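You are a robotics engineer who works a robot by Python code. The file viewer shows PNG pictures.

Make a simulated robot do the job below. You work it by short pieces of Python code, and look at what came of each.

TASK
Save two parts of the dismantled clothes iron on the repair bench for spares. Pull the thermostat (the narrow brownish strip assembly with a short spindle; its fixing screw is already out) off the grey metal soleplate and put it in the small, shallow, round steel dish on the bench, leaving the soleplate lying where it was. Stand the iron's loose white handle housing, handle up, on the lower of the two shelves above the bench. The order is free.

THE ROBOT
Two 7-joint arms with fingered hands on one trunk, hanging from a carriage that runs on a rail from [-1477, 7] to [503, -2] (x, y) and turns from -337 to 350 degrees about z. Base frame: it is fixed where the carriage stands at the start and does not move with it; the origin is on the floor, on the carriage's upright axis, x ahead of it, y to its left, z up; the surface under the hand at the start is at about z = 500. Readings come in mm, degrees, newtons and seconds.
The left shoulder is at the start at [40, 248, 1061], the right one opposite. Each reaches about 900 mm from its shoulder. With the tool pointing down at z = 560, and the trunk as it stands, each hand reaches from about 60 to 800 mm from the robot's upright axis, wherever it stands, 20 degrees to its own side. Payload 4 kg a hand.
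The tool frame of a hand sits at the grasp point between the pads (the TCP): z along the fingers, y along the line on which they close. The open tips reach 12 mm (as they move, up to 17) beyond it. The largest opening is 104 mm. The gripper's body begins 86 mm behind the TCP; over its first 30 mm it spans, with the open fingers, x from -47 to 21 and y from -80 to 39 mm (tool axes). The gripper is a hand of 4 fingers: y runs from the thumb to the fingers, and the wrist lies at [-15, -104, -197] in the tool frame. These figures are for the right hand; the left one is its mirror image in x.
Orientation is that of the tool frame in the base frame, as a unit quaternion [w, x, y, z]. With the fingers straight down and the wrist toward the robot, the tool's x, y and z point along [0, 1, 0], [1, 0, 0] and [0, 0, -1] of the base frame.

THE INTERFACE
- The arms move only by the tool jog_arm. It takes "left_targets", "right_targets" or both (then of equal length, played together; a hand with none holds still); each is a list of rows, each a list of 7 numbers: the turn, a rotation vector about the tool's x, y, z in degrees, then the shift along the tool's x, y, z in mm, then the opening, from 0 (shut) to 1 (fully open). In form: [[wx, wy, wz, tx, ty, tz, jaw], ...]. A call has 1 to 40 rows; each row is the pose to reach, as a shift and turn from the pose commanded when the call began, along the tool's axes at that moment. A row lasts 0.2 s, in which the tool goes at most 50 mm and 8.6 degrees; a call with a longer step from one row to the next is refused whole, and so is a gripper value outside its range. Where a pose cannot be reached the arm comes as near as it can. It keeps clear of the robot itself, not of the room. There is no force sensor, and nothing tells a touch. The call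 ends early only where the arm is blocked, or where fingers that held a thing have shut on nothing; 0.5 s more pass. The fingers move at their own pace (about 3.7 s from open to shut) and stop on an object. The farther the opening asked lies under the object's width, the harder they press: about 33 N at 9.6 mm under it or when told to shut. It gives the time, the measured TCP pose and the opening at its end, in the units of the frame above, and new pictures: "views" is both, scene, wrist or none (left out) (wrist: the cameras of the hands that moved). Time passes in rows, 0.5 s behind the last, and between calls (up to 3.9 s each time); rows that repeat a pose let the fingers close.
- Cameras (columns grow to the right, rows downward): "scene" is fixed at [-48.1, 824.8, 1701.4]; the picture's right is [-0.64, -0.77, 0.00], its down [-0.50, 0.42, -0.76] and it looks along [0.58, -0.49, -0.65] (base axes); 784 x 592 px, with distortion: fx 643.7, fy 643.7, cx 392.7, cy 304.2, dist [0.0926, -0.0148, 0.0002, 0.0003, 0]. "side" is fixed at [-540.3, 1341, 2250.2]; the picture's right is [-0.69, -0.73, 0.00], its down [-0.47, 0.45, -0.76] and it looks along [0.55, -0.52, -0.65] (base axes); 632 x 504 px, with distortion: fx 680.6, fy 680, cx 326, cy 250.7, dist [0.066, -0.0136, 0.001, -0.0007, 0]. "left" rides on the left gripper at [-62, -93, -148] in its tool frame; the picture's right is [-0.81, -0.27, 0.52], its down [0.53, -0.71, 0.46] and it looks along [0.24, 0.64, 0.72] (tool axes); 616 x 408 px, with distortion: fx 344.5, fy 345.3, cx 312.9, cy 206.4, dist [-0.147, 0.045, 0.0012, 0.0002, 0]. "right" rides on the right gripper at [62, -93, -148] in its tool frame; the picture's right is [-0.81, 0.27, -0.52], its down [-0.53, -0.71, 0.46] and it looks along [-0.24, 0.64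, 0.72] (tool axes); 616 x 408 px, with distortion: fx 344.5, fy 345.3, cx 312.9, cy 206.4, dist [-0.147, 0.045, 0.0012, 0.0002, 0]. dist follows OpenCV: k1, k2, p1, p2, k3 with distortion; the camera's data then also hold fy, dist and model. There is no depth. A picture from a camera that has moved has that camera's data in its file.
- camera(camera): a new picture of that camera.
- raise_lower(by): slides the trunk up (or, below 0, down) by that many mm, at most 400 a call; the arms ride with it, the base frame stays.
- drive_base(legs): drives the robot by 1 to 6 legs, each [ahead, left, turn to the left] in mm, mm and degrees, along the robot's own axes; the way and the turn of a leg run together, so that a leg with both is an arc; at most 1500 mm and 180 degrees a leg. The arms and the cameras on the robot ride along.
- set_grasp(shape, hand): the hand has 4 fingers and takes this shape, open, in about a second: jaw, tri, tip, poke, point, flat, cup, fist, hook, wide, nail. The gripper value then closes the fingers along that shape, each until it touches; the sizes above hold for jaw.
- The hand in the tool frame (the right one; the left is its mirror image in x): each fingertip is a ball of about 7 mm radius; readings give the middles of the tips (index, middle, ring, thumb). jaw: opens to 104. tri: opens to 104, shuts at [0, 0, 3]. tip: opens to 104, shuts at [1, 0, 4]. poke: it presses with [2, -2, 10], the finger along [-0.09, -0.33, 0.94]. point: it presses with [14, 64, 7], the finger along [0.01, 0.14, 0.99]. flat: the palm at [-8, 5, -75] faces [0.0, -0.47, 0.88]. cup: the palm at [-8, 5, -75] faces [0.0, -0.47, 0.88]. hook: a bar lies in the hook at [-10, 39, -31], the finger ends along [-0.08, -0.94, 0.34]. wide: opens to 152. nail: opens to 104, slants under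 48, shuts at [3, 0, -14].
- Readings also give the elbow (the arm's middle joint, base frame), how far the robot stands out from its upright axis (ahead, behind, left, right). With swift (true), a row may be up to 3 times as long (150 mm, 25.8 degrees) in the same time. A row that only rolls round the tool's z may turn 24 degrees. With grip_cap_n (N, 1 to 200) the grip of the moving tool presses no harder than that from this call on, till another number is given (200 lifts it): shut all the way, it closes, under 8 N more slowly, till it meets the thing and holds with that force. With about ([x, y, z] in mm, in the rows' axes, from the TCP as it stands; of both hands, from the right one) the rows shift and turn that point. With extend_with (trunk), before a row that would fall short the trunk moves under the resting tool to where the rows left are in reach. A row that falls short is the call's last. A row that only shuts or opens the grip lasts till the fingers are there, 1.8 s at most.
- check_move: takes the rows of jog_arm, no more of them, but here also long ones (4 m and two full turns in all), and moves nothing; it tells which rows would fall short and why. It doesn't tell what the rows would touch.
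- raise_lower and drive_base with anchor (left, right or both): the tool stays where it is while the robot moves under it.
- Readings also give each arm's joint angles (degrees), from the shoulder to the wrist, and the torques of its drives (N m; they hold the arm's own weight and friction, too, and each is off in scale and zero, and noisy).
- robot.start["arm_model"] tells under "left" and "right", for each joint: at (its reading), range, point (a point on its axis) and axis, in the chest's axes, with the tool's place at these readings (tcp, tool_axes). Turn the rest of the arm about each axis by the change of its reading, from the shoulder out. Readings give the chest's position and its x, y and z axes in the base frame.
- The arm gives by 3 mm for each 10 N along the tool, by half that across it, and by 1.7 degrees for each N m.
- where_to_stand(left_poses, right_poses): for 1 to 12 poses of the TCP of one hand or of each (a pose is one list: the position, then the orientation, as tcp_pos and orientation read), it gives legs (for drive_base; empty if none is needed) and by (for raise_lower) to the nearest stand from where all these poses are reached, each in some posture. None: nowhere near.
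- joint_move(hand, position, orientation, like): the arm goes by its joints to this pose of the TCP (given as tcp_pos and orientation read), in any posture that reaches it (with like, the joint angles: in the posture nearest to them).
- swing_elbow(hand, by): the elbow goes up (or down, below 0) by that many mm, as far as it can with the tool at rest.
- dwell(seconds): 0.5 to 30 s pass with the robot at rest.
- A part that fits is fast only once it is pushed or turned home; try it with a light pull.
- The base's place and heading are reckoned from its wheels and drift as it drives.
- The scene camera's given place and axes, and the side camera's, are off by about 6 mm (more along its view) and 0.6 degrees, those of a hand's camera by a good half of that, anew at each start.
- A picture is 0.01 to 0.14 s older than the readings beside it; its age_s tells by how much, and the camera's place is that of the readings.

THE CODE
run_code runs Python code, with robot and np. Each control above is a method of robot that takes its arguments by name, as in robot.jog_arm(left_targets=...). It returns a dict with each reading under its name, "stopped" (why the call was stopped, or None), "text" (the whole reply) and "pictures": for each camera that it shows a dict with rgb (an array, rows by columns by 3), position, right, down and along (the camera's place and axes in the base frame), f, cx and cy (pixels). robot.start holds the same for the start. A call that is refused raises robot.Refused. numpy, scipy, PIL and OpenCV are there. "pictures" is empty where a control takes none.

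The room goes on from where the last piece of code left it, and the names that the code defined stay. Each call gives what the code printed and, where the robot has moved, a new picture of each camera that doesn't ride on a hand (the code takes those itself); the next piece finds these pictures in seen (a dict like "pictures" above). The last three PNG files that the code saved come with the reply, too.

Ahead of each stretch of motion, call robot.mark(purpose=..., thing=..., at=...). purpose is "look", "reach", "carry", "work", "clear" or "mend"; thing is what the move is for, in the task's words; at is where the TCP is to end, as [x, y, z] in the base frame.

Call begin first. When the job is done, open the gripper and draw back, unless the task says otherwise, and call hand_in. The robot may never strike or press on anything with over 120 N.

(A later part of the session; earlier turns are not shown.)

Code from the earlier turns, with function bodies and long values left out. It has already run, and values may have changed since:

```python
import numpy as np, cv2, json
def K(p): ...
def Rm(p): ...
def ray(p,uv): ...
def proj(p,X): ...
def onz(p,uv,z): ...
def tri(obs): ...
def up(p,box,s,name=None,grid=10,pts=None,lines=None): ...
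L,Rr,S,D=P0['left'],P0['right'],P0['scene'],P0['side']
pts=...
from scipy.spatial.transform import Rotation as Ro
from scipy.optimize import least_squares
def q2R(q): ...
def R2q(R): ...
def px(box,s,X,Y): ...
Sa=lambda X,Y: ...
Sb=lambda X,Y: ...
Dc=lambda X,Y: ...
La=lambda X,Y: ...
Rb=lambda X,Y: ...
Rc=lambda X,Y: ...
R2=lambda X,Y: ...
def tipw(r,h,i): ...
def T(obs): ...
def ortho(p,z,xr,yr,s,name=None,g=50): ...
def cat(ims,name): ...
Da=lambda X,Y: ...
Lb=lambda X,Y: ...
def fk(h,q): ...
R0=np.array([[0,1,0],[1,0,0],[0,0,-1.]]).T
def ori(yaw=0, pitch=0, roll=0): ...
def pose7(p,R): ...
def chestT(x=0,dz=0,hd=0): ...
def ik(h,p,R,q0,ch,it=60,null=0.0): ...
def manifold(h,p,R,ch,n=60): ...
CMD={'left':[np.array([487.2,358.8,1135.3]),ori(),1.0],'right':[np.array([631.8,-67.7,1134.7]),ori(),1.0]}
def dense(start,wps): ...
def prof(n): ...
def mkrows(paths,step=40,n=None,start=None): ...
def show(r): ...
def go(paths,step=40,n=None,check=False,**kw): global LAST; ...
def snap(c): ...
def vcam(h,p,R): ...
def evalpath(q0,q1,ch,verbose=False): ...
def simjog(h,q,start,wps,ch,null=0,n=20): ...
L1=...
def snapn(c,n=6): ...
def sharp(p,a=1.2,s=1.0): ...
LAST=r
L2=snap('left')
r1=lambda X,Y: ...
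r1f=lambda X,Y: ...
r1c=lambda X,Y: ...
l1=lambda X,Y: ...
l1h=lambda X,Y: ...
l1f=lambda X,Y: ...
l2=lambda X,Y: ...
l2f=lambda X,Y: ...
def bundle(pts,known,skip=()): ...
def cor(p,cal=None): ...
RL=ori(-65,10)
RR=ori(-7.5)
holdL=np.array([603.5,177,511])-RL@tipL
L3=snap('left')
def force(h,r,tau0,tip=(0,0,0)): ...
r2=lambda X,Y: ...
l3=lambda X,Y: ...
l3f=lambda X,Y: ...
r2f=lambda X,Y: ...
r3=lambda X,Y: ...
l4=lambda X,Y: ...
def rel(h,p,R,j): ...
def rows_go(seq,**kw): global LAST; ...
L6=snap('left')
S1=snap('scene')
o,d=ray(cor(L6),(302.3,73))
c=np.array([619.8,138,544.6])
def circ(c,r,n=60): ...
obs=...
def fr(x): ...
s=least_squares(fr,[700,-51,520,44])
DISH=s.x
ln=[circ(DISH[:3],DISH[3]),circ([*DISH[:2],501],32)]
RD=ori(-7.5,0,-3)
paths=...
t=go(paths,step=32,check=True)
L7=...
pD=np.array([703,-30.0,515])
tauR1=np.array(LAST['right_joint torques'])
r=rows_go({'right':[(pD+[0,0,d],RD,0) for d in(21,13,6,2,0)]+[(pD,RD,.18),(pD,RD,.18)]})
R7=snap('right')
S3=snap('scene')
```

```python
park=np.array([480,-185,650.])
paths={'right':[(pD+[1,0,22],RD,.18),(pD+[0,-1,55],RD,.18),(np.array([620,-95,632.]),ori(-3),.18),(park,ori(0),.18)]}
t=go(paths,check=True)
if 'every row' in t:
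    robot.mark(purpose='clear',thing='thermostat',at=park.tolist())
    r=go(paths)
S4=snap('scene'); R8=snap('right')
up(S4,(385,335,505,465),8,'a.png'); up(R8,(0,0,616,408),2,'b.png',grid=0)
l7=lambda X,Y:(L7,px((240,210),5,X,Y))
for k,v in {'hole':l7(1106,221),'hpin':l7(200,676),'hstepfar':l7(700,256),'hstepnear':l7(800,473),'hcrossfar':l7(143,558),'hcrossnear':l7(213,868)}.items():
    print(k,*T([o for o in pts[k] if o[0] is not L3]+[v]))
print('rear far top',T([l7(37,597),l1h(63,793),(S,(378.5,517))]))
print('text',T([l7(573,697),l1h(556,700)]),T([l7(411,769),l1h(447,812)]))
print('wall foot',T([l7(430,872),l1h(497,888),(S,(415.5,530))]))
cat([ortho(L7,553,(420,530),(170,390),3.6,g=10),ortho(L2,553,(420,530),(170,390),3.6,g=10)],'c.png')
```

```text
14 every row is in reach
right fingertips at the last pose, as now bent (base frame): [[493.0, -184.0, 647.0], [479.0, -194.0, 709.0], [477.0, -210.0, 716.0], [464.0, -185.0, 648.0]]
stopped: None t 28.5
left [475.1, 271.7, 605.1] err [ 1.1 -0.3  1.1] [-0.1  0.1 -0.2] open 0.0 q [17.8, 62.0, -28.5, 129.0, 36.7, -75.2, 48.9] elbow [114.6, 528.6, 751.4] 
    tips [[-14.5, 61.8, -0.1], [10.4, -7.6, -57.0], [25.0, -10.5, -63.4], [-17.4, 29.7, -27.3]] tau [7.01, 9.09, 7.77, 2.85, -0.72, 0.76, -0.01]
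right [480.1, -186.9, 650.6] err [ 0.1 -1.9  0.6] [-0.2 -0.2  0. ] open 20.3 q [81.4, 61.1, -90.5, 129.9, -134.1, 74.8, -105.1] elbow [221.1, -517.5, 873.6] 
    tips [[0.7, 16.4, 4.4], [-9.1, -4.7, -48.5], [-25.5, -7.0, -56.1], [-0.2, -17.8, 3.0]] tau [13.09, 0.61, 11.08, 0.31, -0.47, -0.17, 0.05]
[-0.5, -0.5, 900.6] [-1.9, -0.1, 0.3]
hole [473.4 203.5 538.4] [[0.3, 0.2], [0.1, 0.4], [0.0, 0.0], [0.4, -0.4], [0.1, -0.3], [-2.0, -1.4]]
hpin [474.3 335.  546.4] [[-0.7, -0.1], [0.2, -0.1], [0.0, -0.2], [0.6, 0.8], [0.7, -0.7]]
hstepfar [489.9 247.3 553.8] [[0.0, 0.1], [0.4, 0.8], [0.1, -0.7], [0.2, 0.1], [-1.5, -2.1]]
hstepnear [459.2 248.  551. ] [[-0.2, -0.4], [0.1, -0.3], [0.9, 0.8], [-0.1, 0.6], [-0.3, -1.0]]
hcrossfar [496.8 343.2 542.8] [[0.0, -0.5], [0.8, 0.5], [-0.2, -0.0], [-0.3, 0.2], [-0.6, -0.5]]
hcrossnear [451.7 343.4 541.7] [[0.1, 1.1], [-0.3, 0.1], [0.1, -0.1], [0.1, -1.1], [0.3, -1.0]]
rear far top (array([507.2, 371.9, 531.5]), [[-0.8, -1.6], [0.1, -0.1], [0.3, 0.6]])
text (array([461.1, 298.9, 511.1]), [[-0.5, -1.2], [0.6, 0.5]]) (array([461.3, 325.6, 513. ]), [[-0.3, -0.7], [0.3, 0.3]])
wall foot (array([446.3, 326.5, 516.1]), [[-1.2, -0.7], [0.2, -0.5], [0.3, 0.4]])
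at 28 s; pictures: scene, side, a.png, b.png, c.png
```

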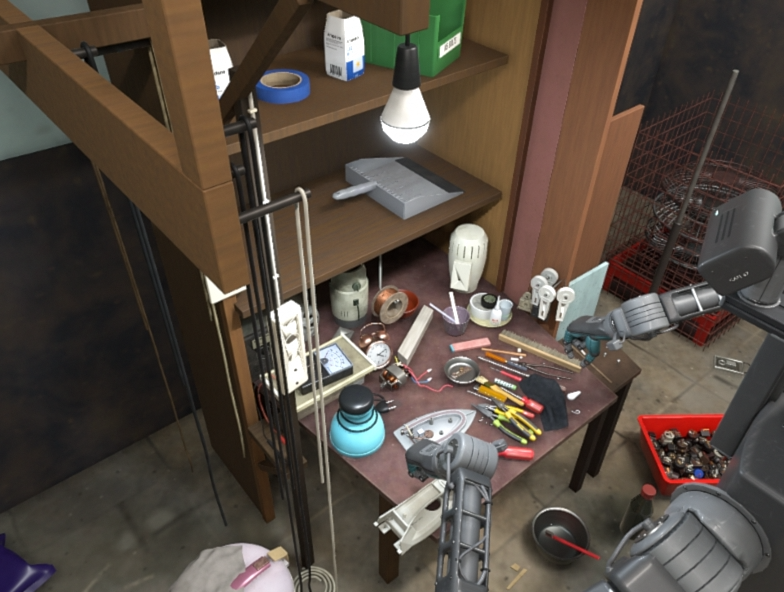

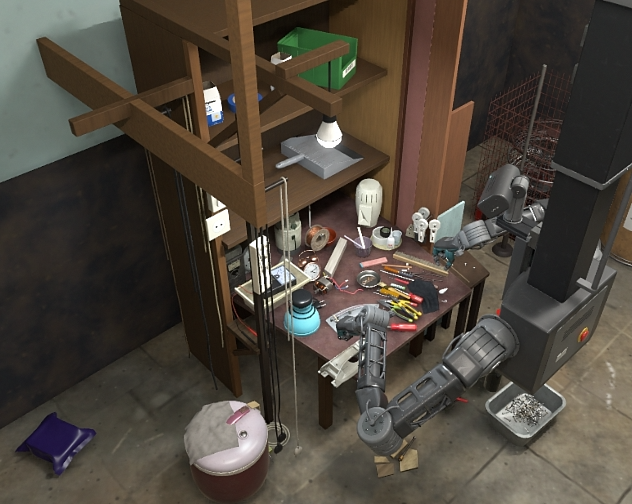

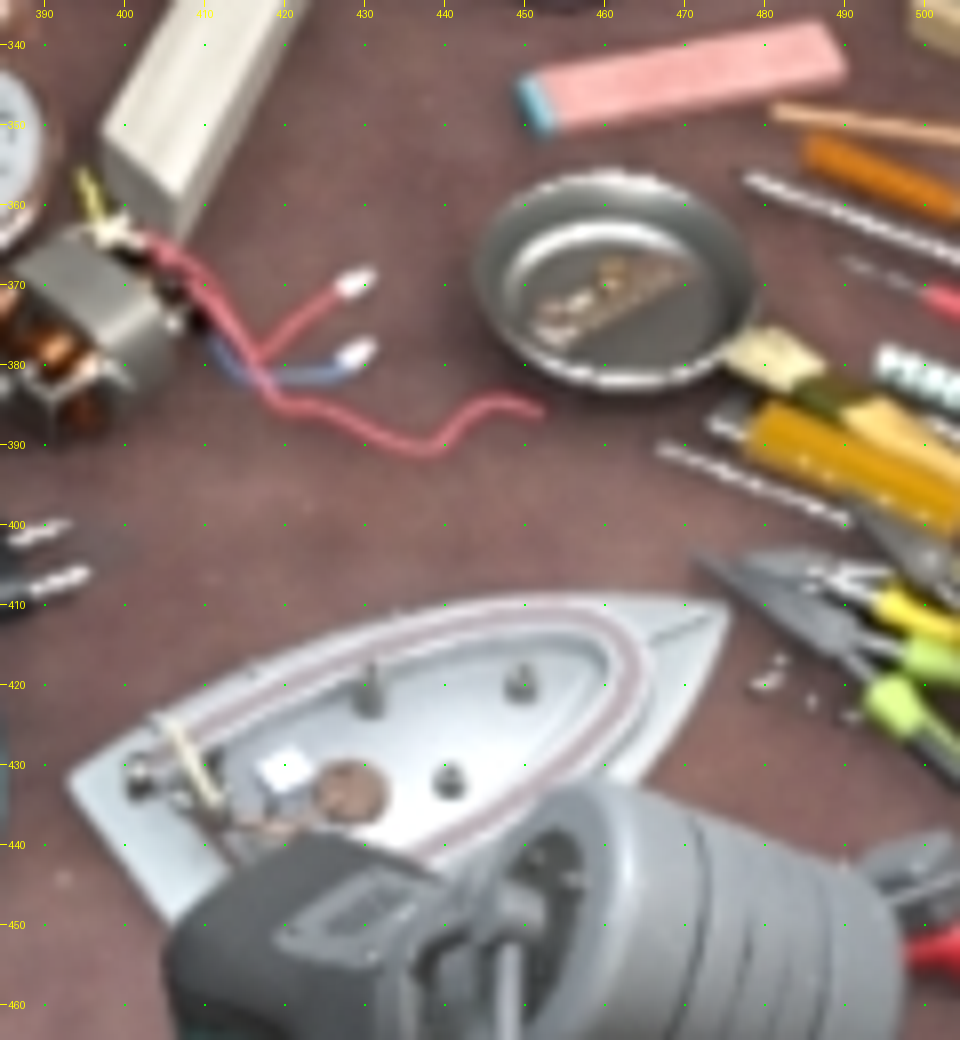

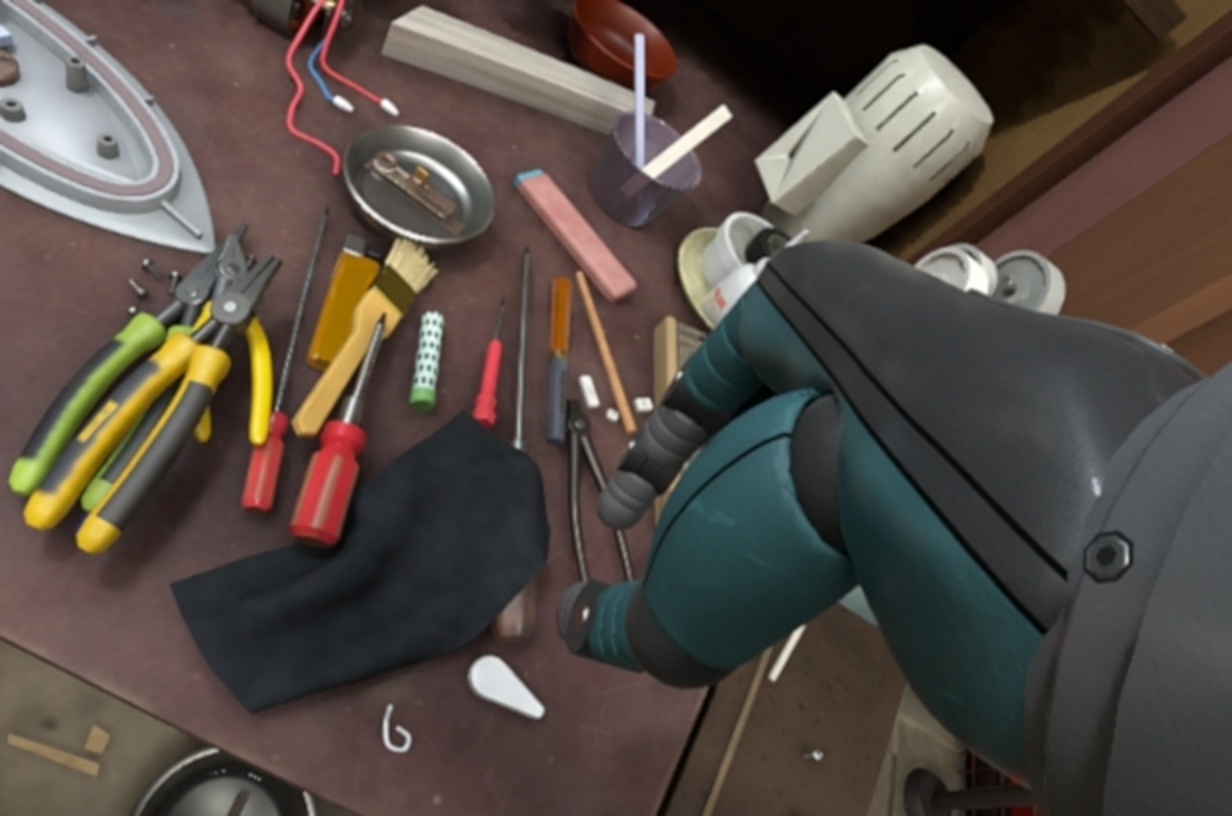

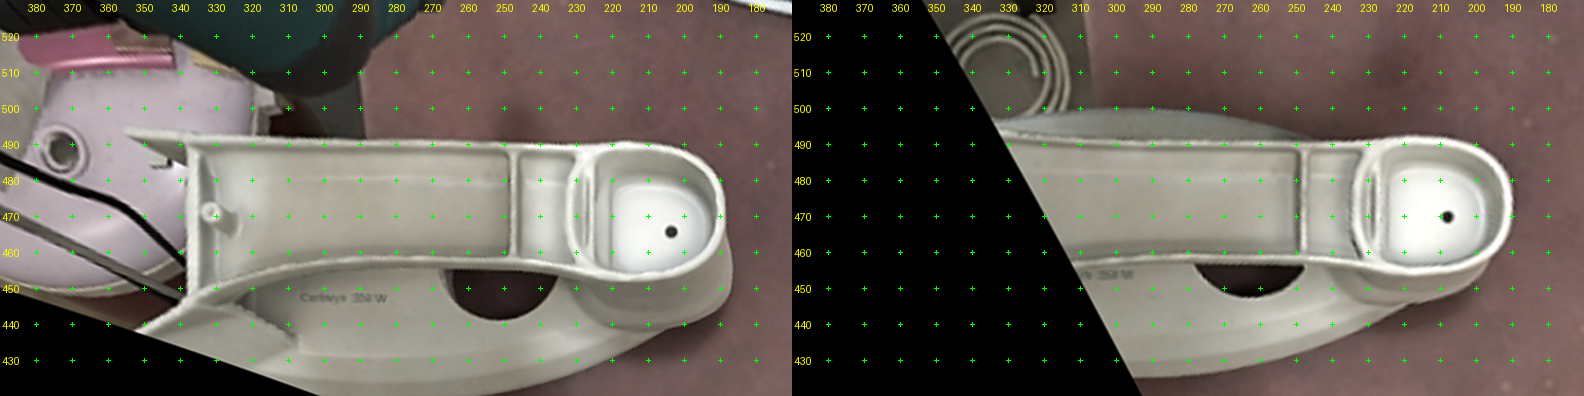

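```python
gH=np.array([474,272,546.5]); RH=ori(0)
robot.mark(purpose='reach',thing='white handle housing',at=gH.tolist())
r=robot.set_grasp(shape='jaw',hand='left'); print(r['left_fingertips'],r['left_tcp_pos'])
s=prof(9); z0=CMD['left'][0][2]
seq=[(np.array([474,272,z0+(gH[2]-z0)*k]),RH,1-.53*(i+1)/9) for i,k in enumerate(s)]+[(gH,RH,.18),(gH,RH,.18)]
r=rows_go({'left':seq},grip_cap_n=20)
L8=snap('left'); up(L8,(150,150,616,408),2.7,'a.png',grid=0); up(snap('scene'),(360,420,500,570),7,'b.png'); up(snap('side'),(305,300,400,395),9,'c.png')
```

```text
[[-5.9, 57.5, 2.7], [10.7, 51.1, 4.1], [27.9, 52.4, 2.4], [-1.2, -54.2, 2.5]] [475.1, 271.5, 605.0]
stopped: None t 33.0
left [473.4, 272.2, 547.1] err [-0.6  0.2  0.6] [-0.1  0.1 -0.2] open 19.9 q [12.9, 60.0, -31.6, 125.1, 29.8, -68.7, 49.7] elbow [104.5, 521.2, 737.3] 
    tips [[-4.6, 11.5, 1.1], [11.5, 12.1, 2.0], [27.4, 16.5, 0.3], [-1.3, -11.8, 0.9]] tau [6.54, 9.71, 8.22, 3.49, -0.76, 0.99, 0.03]
right [479.9, -186.8, 650.4] err [-0.1 -1.8  0.4] [-0.2  0.   0. ] open 20.3 q [81.4, 61.0, -90.5, 129.8, -134.1, 74.8, -105.1] elbow [221.1, -517.5, 873.6] 
    tips [[0.7, 16.4, 4.4], [-9.1, -4.7, -48.5], [-25.5, -7.0, -56.1], [-0.2, -17.8, 3.0]] tau [12.57, 1.03, 10.53, 0.89, -0.48, -0.3, 0.09]
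[-0.7, -0.6, 900.6] [-1.9, -0.1, 0.3]
at 33 s; pictures: scene, side, a.png, b.png, c.png
```

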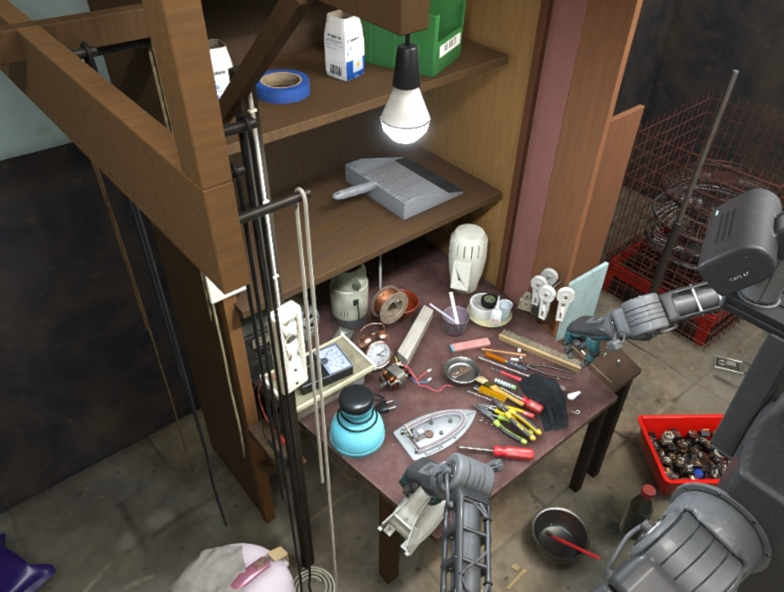

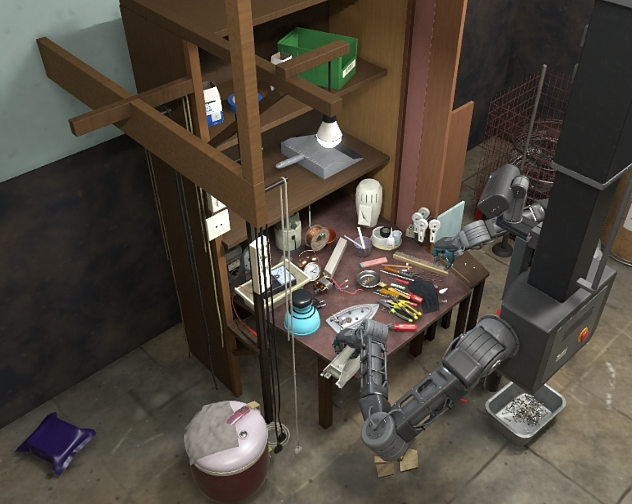

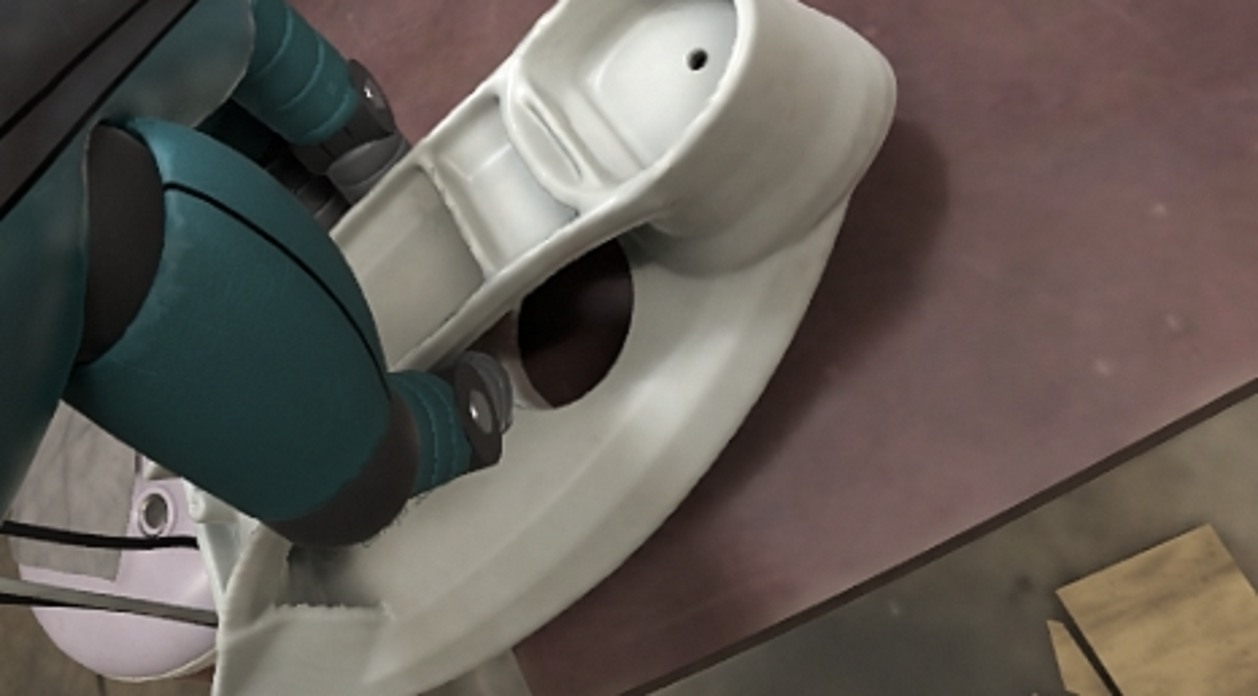

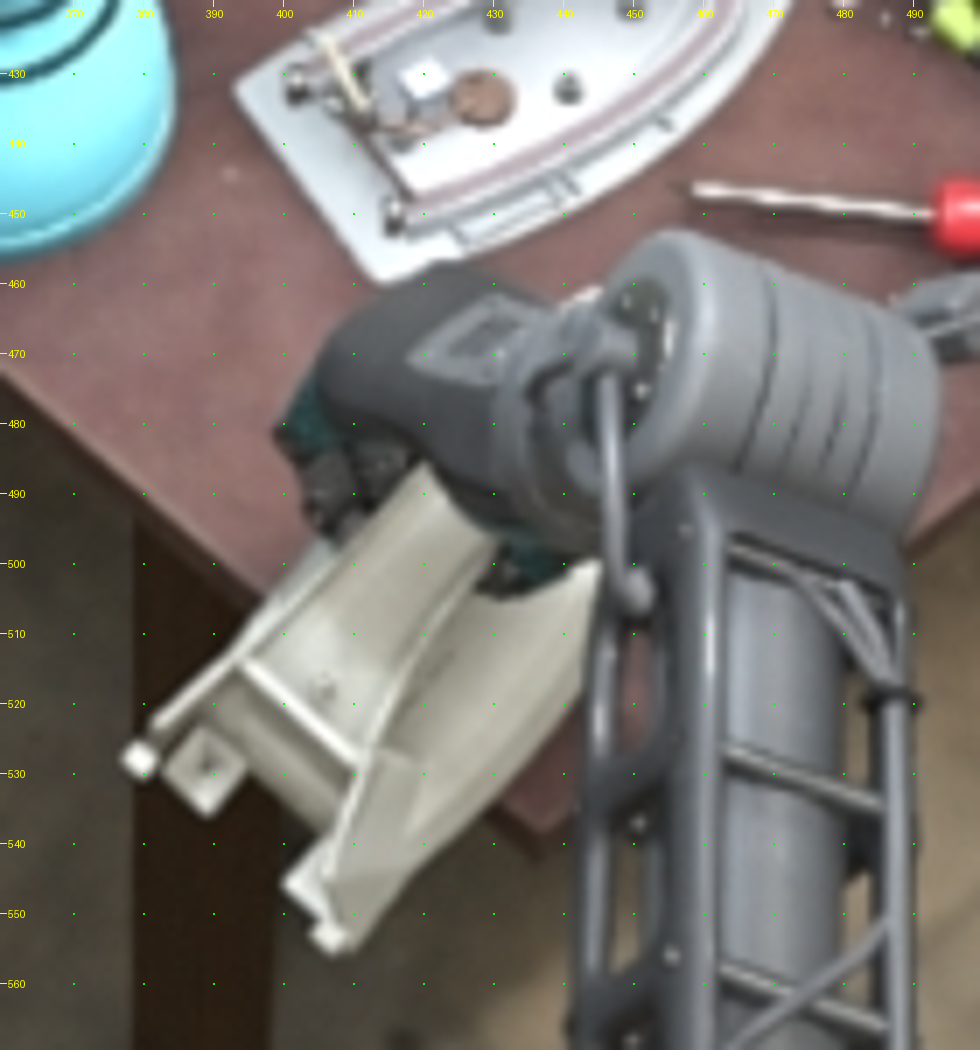

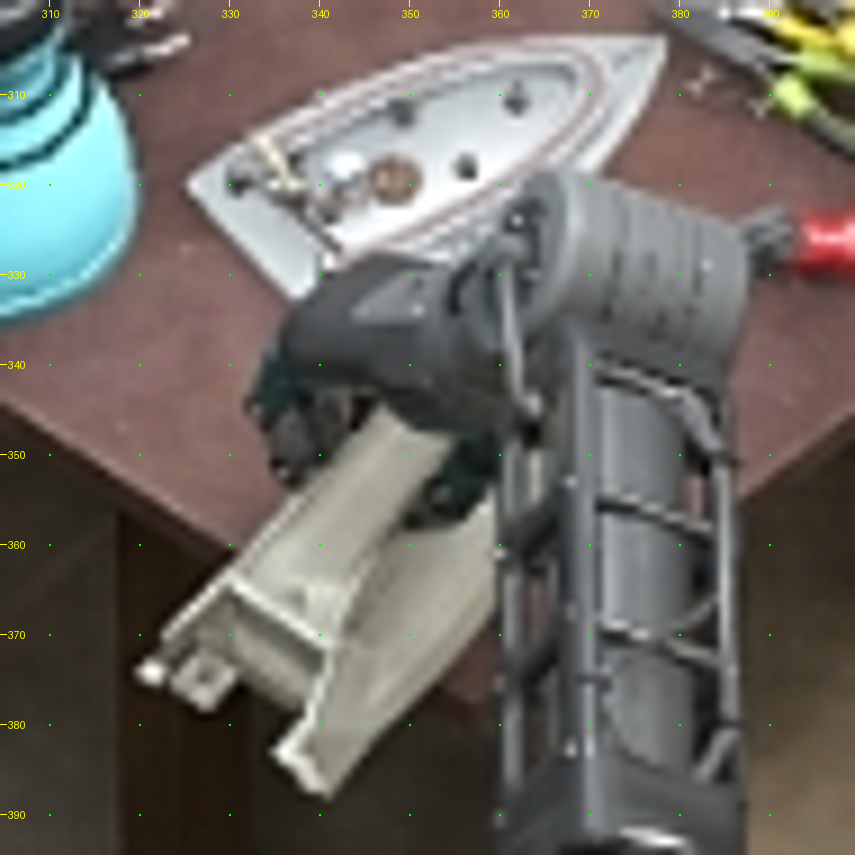

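```python
HM={'hole':(473.6,203.5,538.4),'pin':(474.3,335,546.4),'stepfar':(489.9,247.5,552.6),'stepnear':(459.2,247.8,552.2),'crossfar':(496.8,343.2,542.4),'crossnear':(451.7,343.4,542.0),
    'footfar':T(pts['hfootfar'])[0],'footnear':T(pts['hfootnear'])[0],'wallfoot':(446.3,326.5,516.1)}
HC=np.array([474.2,280,499.]); HM={k:np.array(v)-HC for k,v in HM.items()}
BASE=np.array([[0,-92,0],[25,-60,0],[42,-10,0],[44,25,0],[40,70,0],[40,100,0],[-40,100,0],[-40,70,0],[-44,25,0],[-42,-10,0],[-25,-60,0],[0,-92,0]],float)
def hpose(obs,x0):
    def f(x):
        R=Ro.from_rotvec(x[:3],degrees=True).as_matrix(); return np.concatenate([proj(cor(p),x[3:]+R@HM[k])[0]-uv for k,(p,uv) in obs])
    s=least_squares(f,x0,loss='soft_l1'); R=Ro.from_rotvec(s.x[:3],degrees=True).as_matrix()
    print('pose',s.x.round(1),'up',R[:,2],'res',np.abs(s.fun).max().round(1),'base z',(s.x[3:]+BASE@R.T)[:,2].round(0)); return s.x[3:],R
S5=snap('scene'); D5=snap('side'); L9=snap('left')
l8=lambda X,Y:(L8,px((150,150),2.7,X,Y)); s5=lambda X,Y:(S5,px((360,420),7,X,Y)); d5=lambda X,Y:(D5,px((305,300),9,X,Y))
hp_,hR=hpose([('hole',l8(696,59)),('stepfar',l8(421,153)),('stepnear',l8(492,279)),('pin',l8(199,503)),('crossnear',l8(224,612)),('wallfoot',l8(388,607)),
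 ('footfar',s5(139,760)),('footnear',s5(328,937)),('crossfar',s5(240,660)),('crossnear',s5(362,762)),('footfar',d5(152,670)),('crossfar',d5(230,578)),('crossnear',d5(333,645))],[0,0,0,*HC])
up(L9,(0,0,616,408),2,'a.png',grid=0)
q=dict(L9); q['rgb']=(255*(L9['rgb']/255)**.6).astype(np.uint8); up(cor(q),(220,130,400,350),5,'b.png',pts=[tipw(LAST,'left',i) for i in range(4)])
print(LAST['text'])
```

```text
pose [-12.9  -0.6   6.1 477.7 271.  509.1] up [-0.022  0.222  0.975] res 4.4 base z [530. 522. 511. 503. 493. 487. 487. 494. 504. 511. 522. 530.]
clock: 33.0
left_tcp_pos: [473.4, 272.2, 547.1]
left_orientation: [0.0, 0.708, 0.706, -0.001]
left_opening: 19.9
left_shape: jaw
left_fingertips: [[-4.6, 11.5, 1.1], [11.5, 12.1, 2.0], [27.4, 16.5, 0.3], [-1.3, -11.8, 0.9]]
left_joint angles: [12.9, 60.0, -31.6, 125.1, 29.8, -68.7, 49.7]
left_joint torques: [6.54, 9.71, 8.22, 3.49, -0.76, 0.99, 0.03]
left_elbow: [104.5, 521.2, 737.3]
right_tcp_pos: [479.9, -186.8, 650.4]
right_orientation: [0.001, 0.707, 0.707, -0.001]
right_opening: 20.3
right_shape: tip
right_fingertips: [[0.7, 16.4, 4.4], [-9.1, -4.7, -48.5], [-25.5, -7.0, -56.1], [-0.2, -17.8, 3.0]]
right_joint angles: [81.4, 61.0, -90.5, 129.8, -134.1, 74.8, -105.1]
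right_joint torques: [12.57, 1.03, 10.53, 0.89, -0.48, -0.3, 0.09]
right_elbow: [221.1, -517.5, 873.6]
left joints allow a turn about the tool's z of: [220.0, -60.0]
trunk travel left (down, up): [-23.0, 740.0]
robot x, y, heading: [-1.9, -0.1, 0.3]
stands out: [528.0, 94.0, 603.0, 582.0]
chest position: [-0.7, -0.6, 900.6]
chest axes: [[1.0, 0.0, -0.0001], [0.0, 1.0, 0.0], [0.0001, 0.0, 1.0]]
at 33 s; pictures: a.png, b.png
```

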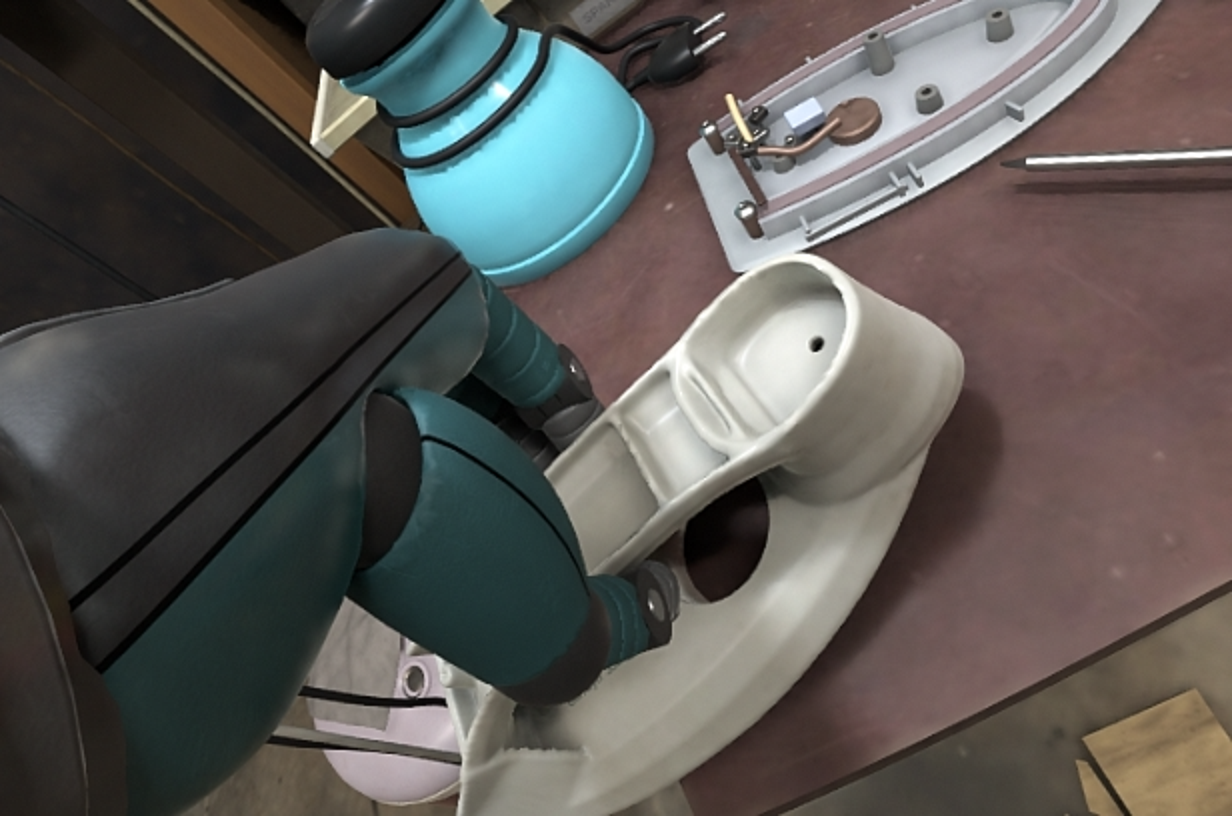

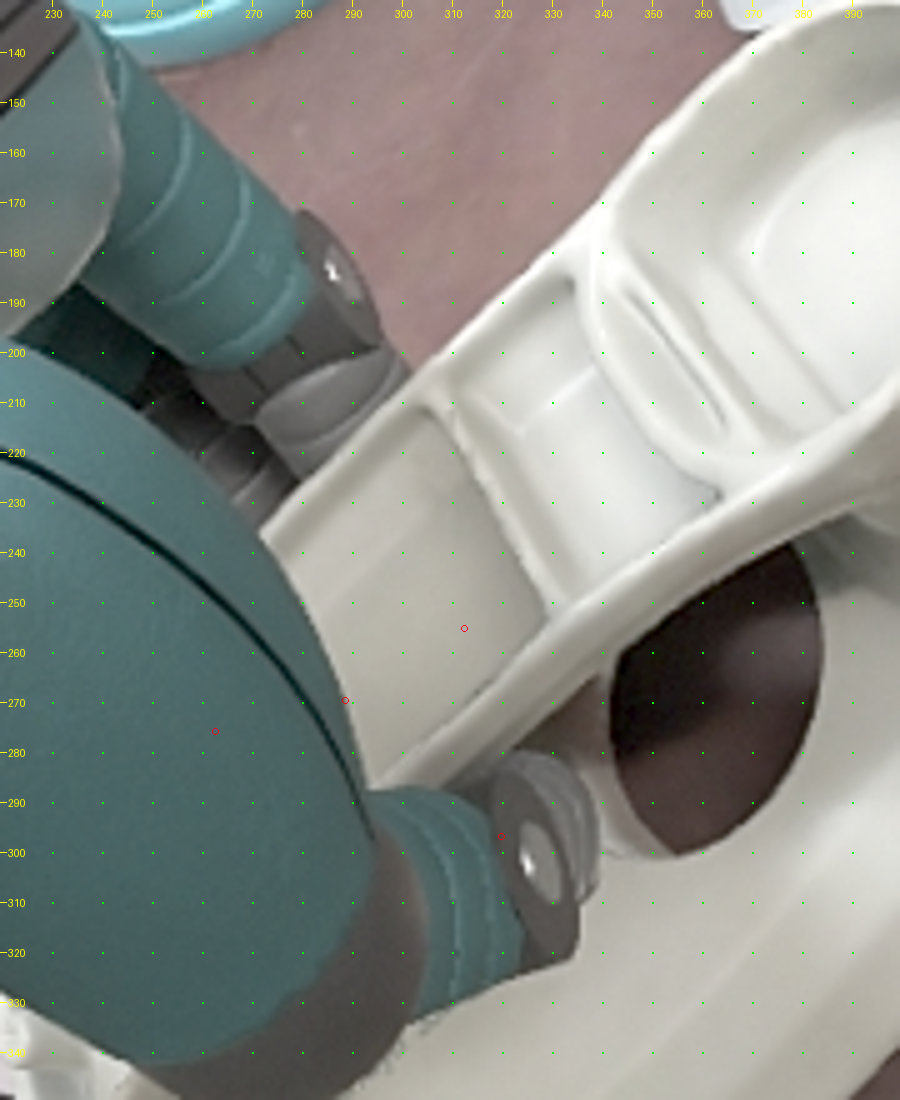

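```python
robot.mark(purpose='carry',thing='white handle housing',at=[985,205,872])
seq=[(gH,RH,.09)]+[(gH+np.array([0,-22*k*k,34*k]),RH,.09) for k in prof(5)]
r=rows_go({'left':seq})
L10=snap('left'); S6=snap('scene'); D6=snap('side')
up(L10,(150,80,616,408),2.7,'a.png',grid=0); up(S6,(360,420,500,570),7,'b.png'); up(D6,(305,300,400,395),9,'c.png')
```

```text
stopped: None t 34.7
left [474.7, 250.4, 580.6] err [0.7 0.4 0.1] [-0.1  0.1  0. ] open 14.2 q [18.2, 57.8, -32.7, 127.9, 31.2, -75.7, 50.4] elbow [124.2, 514.8, 729.9] 
    tips [[-5.3, 10.7, 3.0], [10.9, 8.3, 1.1], [28.7, 14.8, -1.0], [-0.1, -10.4, 1.5]] tau [6.89, 9.35, 8.37, 3.86, -0.76, 0.91, 0.06]
right [479.9, -186.7, 650.4] err [-0.1 -1.7  0.4] [-0.2  0.   0. ] open 20.3 q [81.3, 61.0, -90.6, 129.8, -134.2, 74.8, -105.1] elbow [221.1, -517.5, 873.6] 
    tips [[0.7, 16.4, 4.4], [-9.1, -4.7, -48.5], [-25.5, -7.0, -56.1], [-0.2, -17.8, 3.0]] tau [13.07, 0.99, 10.89, 0.36, -0.51, -0.2, 0.02]
[-0.7, -0.5, 900.9] [-1.9, -0.1, 0.3]
at 35 s; pictures: scene, side, a.png, b.png, c.png
```

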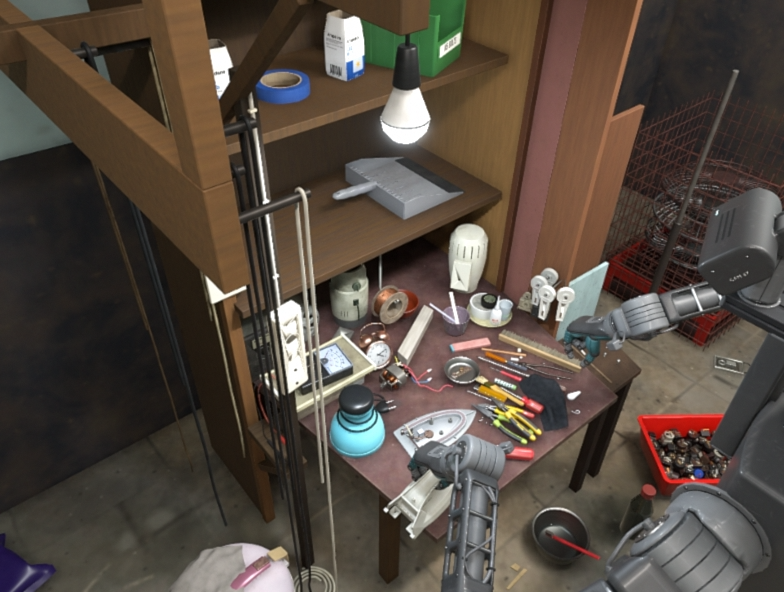

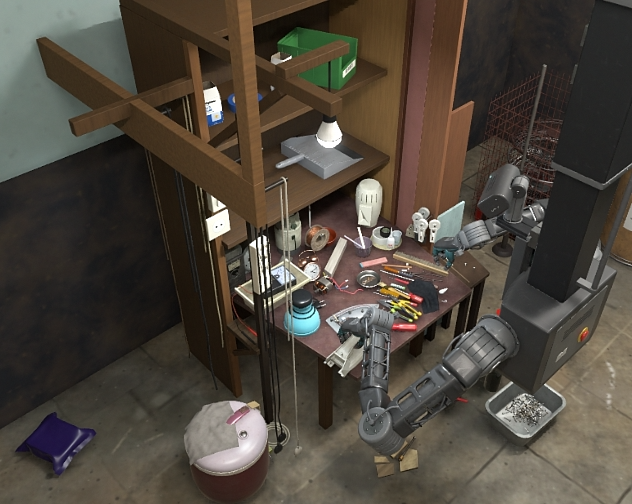

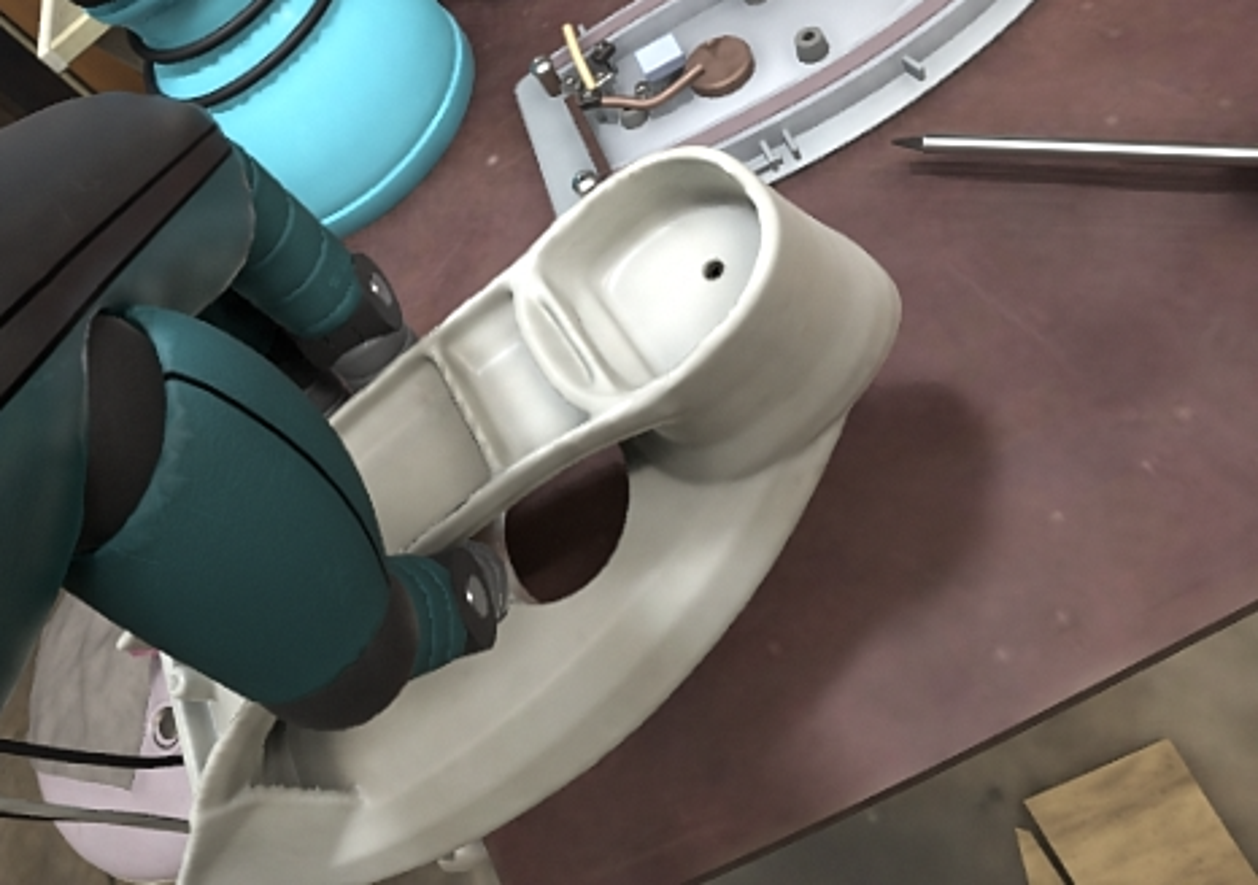

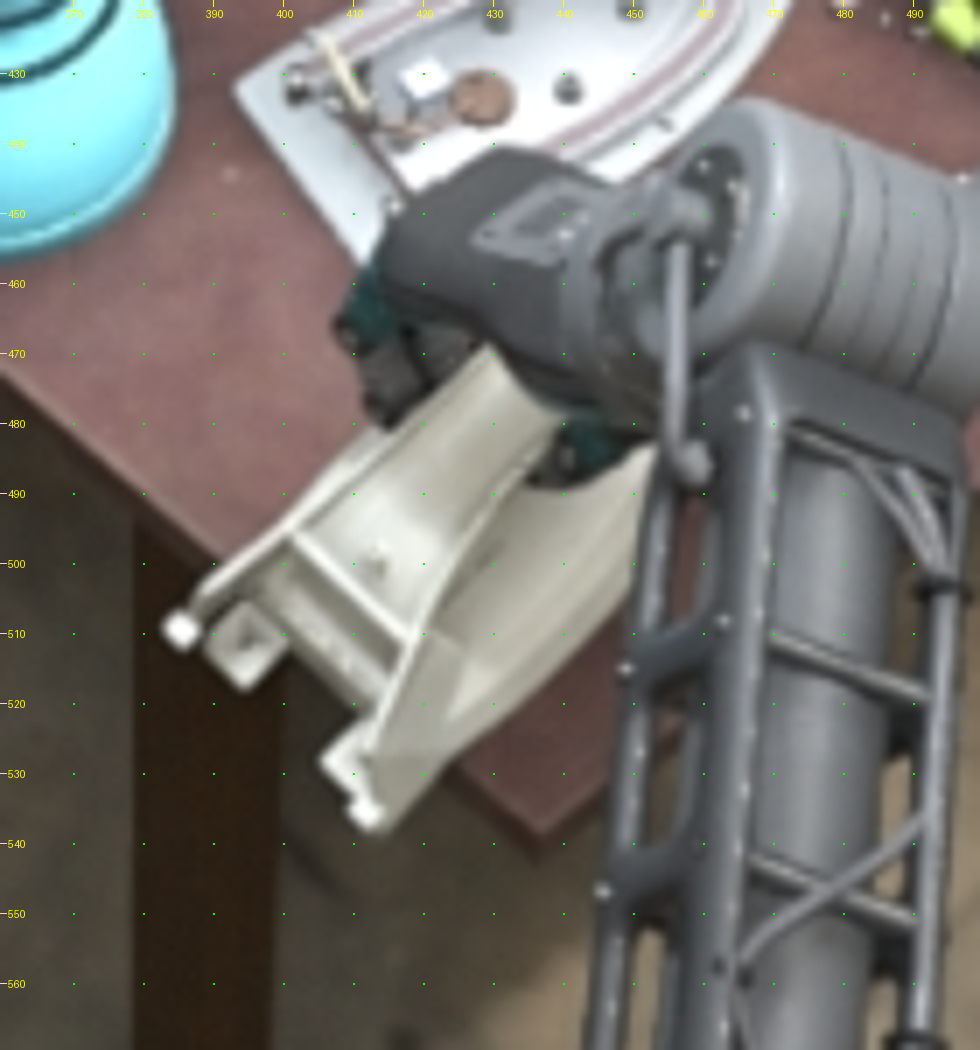

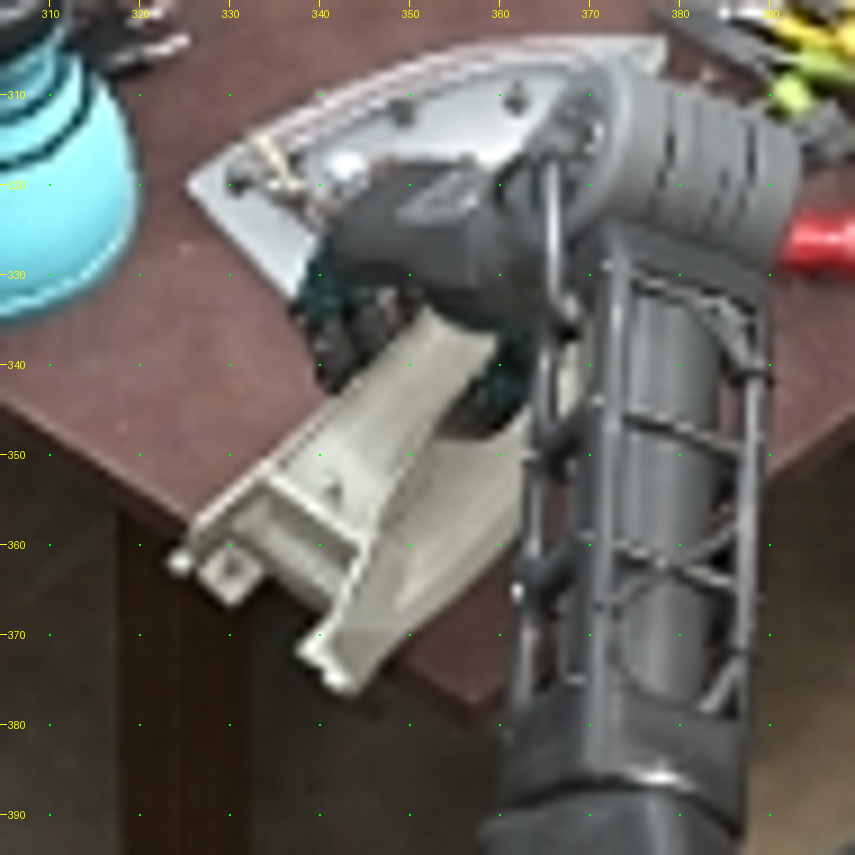

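```python
l10=lambda X,Y:(L10,px((150,80),2.7,X,Y)); s6=lambda X,Y:(S6,px((360,420),7,X,Y)); d6=lambda X,Y:(D6,px((305,300),9,X,Y))
hp_,hR=hpose([('hole',l10(713,270)),('stepfar',l10(430,344)),('stepnear',l10(501,474)),('pin',l10(179,684)),('crossnear',l10(196,800)),('wallfoot',l10(360,794)),
 ('footfar',s6(181,630)),('footnear',s6(366,812)),('crossfar',s6(289,532)),('crossnear',s6(410,641)),('footfar',d6(180,561)),('crossfar',d6(268,474)),('crossnear',d6(364,547))],[0,0,0,*hp_])
Rt=q2R(LAST['left_orientation']); inR=Rt.T@hR; inP=Rt.T@(hp_-LAST['left_tcp_pos']); print(inP)
def handfor(c,yaw):
    Rh=Ro.from_euler('z',yaw,degrees=True).as_matrix()@inR.T; return np.array(c)-Rh@inP,Rh
S7=snap('scene')
# shelf front edge and height
print('shelf corner R',T([(S7,(501.5,191.5)),Dc(838,549)]),'L',T(pts['shelfL'])[0])
for yaw in(0,-10,10):
    pS,RS=handfor([985,200,823],yaw); print(yaw,pS,Ro.from_matrix(RS@R0.T).as_rotvec(degrees=True))
pS,RS=handfor([985,200,823],0)
for x,z in[(280,0),(280,60),(260,100)]:
    print(x,z); manifold('left',pS,RS,chestT(x,z),40)
up(S7,(225,40,525,330),4,'a.png',grid=20)
```

```text
pose [ -8.6  -1.7   4.1 478.  253.3 542.4] up [-0.035  0.149  0.988] res 3.7 base z [556. 552. 545. 540. 533. 528. 526. 531. 538. 543. 551. 556.]
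[ 2.931  3.387 38.185]
shelf corner R (array([ 881.8, -335.9,  844. ]), [[0.1, 0.1], [-0.1, -0.1]]) L [916.1 403.9 819.7]
0 [982.382 191.637 860.435] [ 8.54   1.777 -4.115]
-10 [980.97  192.218 860.435] [  8.682   1.029 -14.096]
10 [983.874 191.309 860.435] [8.354 2.515 5.866]
280 0
   [ 53.   9. -22.  77.  11. -91.  10.] [594. 290. 891.]
   [ 52. -23.  18.  77. -31. -86. -19.] [576. 130. 899.]
   [ 63.  24. -46.  77.  32. -85.  25.] [602. 360. 943.]
   [ 109.   29. -120.   77.   79.  -54.   48.] [ 605.  383. 1143.]
   [ 123.   17. -147.   77.  101.  -37.   48.] [ 598.  327. 1211.]
   [ 51. -19.  13.  77. 154.  88. 164.] [578. 149. 890.]
   [  60.   20.  -39.   77. -154.   88. -159.] [600. 343. 925.]
   [ 111.   28. -124.   77.  -98.   51. -131.] [ 604.  377. 1154.]
   [ 122.   19. -144.   77.  -82.   39. -132.] [ 599.  334. 1205.]
  wrist [ 884.  184. 1061.]
280 60
   [ 48.  11. -24.  76.  11. -85.  12.] [577. 296. 928.]
   [ 66.  29. -61.  76.  39. -75.  33.] [ 596.  382. 1014.]
   [ 82.  33. -88.  76.  55. -65.  43.] [ 606.  400. 1085.]
   [ 44. -11.   3.  76. 164.  84. 172.] [564. 188. 914.]
   [  80.   33.  -84.   76. -127.   67. -138.] [ 605.  399. 1076.]
   [  94.   32. -106.   76. -115.   57. -131.] [ 611.  394. 1134.]
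  wrist [ 884.  184. 1061.]
260 100
   [ 45.  -7.  -1.  67. -11. -77.  -3.] [549. 211. 955.]
   [ 48. -23.  23.  67. -31. -72. -18.] [545. 134. 980.]
   [ 71.  28. -74.  67.  45. -65.  37.] [ 587.  374. 1073.]
   [  87.   28. -102.   67.   61.  -55.   45.] [ 599.  376. 1141.]
   [ 45. -11.   6.  67. 163.  76. 172.] [547. 187. 959.]
   [ 48. -23.  24.  67. 148.  72. 162.] [545. 133. 981.]
   [  58.   21.  -49.   67. -151.   73. -154.] [ 574.  345. 1015.]
   [ 102.   21. -130.   67. -100.   41. -128.] [ 607.  345. 1209.]
  wrist [ 884.  184. 1061.]
at 35 s; pictures: a.png
```

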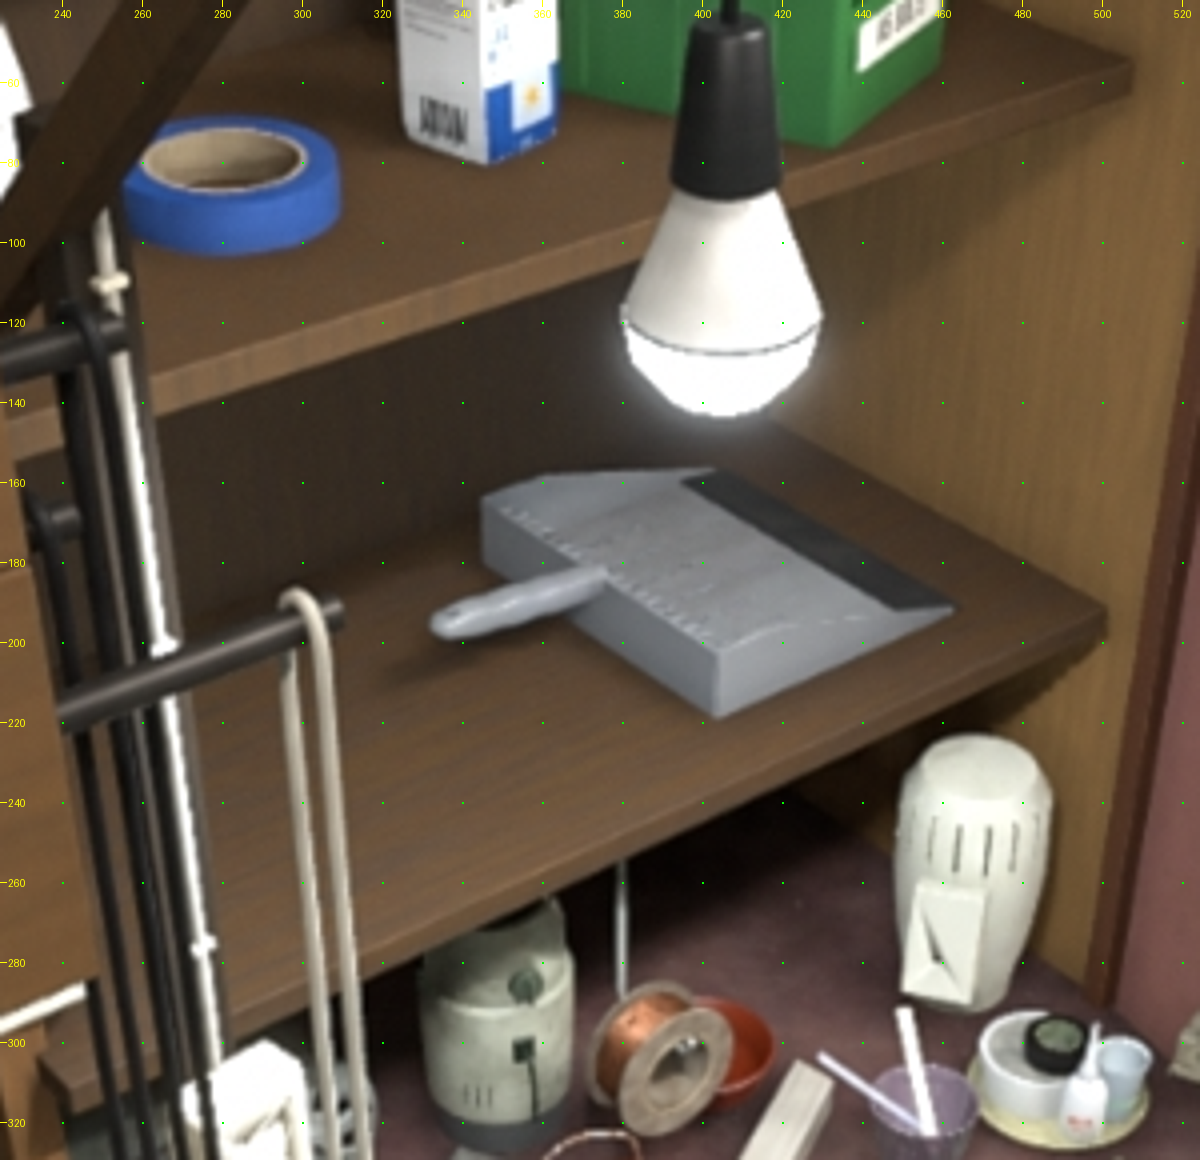

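```python
def line_fit(obs,ax):
    idx=[i for i in range(3) if i!=ax]; A=[];b=[]
    for p,uv in obs:
        o,d=ray(cor(p),uv); o=o[idx]; d=d[idx]/np.linalg.norm(d[idx]); n=np.array([-d[1],d[0]]); A.append(n); b.append(n@o)
    x=np.linalg.lstsq(np.array(A),np.array(b),rcond=None)[0]; return x.round(1),(np.array(A)@x-b).round(1)
s7=lambda X,Y:(S7,px((225,40),4,X,Y))
print('low top',line_fit([l2f(0,212),l2f(176,0),l1f(157,257),La(331,527),Rb(49,127),s7(1105,607),s7(600,838)],1))
print('low bottom',line_fit([l2f(0,262),l2f(213,0),l1f(176,280),l1f(424,0),La(337,545),La(905,174),Rb(700,583),s7(1104,635),s7(620,860)],1))
print('up bottom',line_fit([R2(683,0),R2(950,234),s7(156,418),s7(1129,92),Dc(326,452),Dc(827,219)],1))
print('pillar',line_fit([(S7,(607.5,120)),(S7,(575,270)),Dc(1126,0),Dc(1036,740)],2))
x,Rx,P,A=fk('right',LAST['right_joint angles']); print(P+[280,0,1101])
up(S7,(490,60,690,360),4,'a.png',grid=20); up(L2,(0,0,150,150),6,'b.png')
```

```text
low top (array([919.2, 816. ]), array([ 2.1,  2.8, -5.6, -2.3,  1.4,  3. , -0.9]))
low bottom (array([913.7, 800.4]), array([ 0.3,  1.8, -1.2, -0.6, -6.8,  0.2,  1.7,  4.3,  0.5]))
up bottom (array([ 951.7, 1141.3]), array([-1.8,  1.9, -0.2,  0.1,  0.2, -0.2]))
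pillar (array([ 609.4, -300. ]), array([-6.2,  5.4, -3.4,  4.2]))
[[ 320.    -176.5   1101.   ]
 [ 320.    -248.3   1101.   ]
 [ 366.677 -333.36  1093.93 ]
 [ 502.04  -517.127 1072.865]
 [ 570.42  -423.347 1061.284]
 [ 655.582 -200.543 1046.258]
 [ 688.671 -200.656 1002.35 ]]
at 35 s; pictures: a.png, b.png
```

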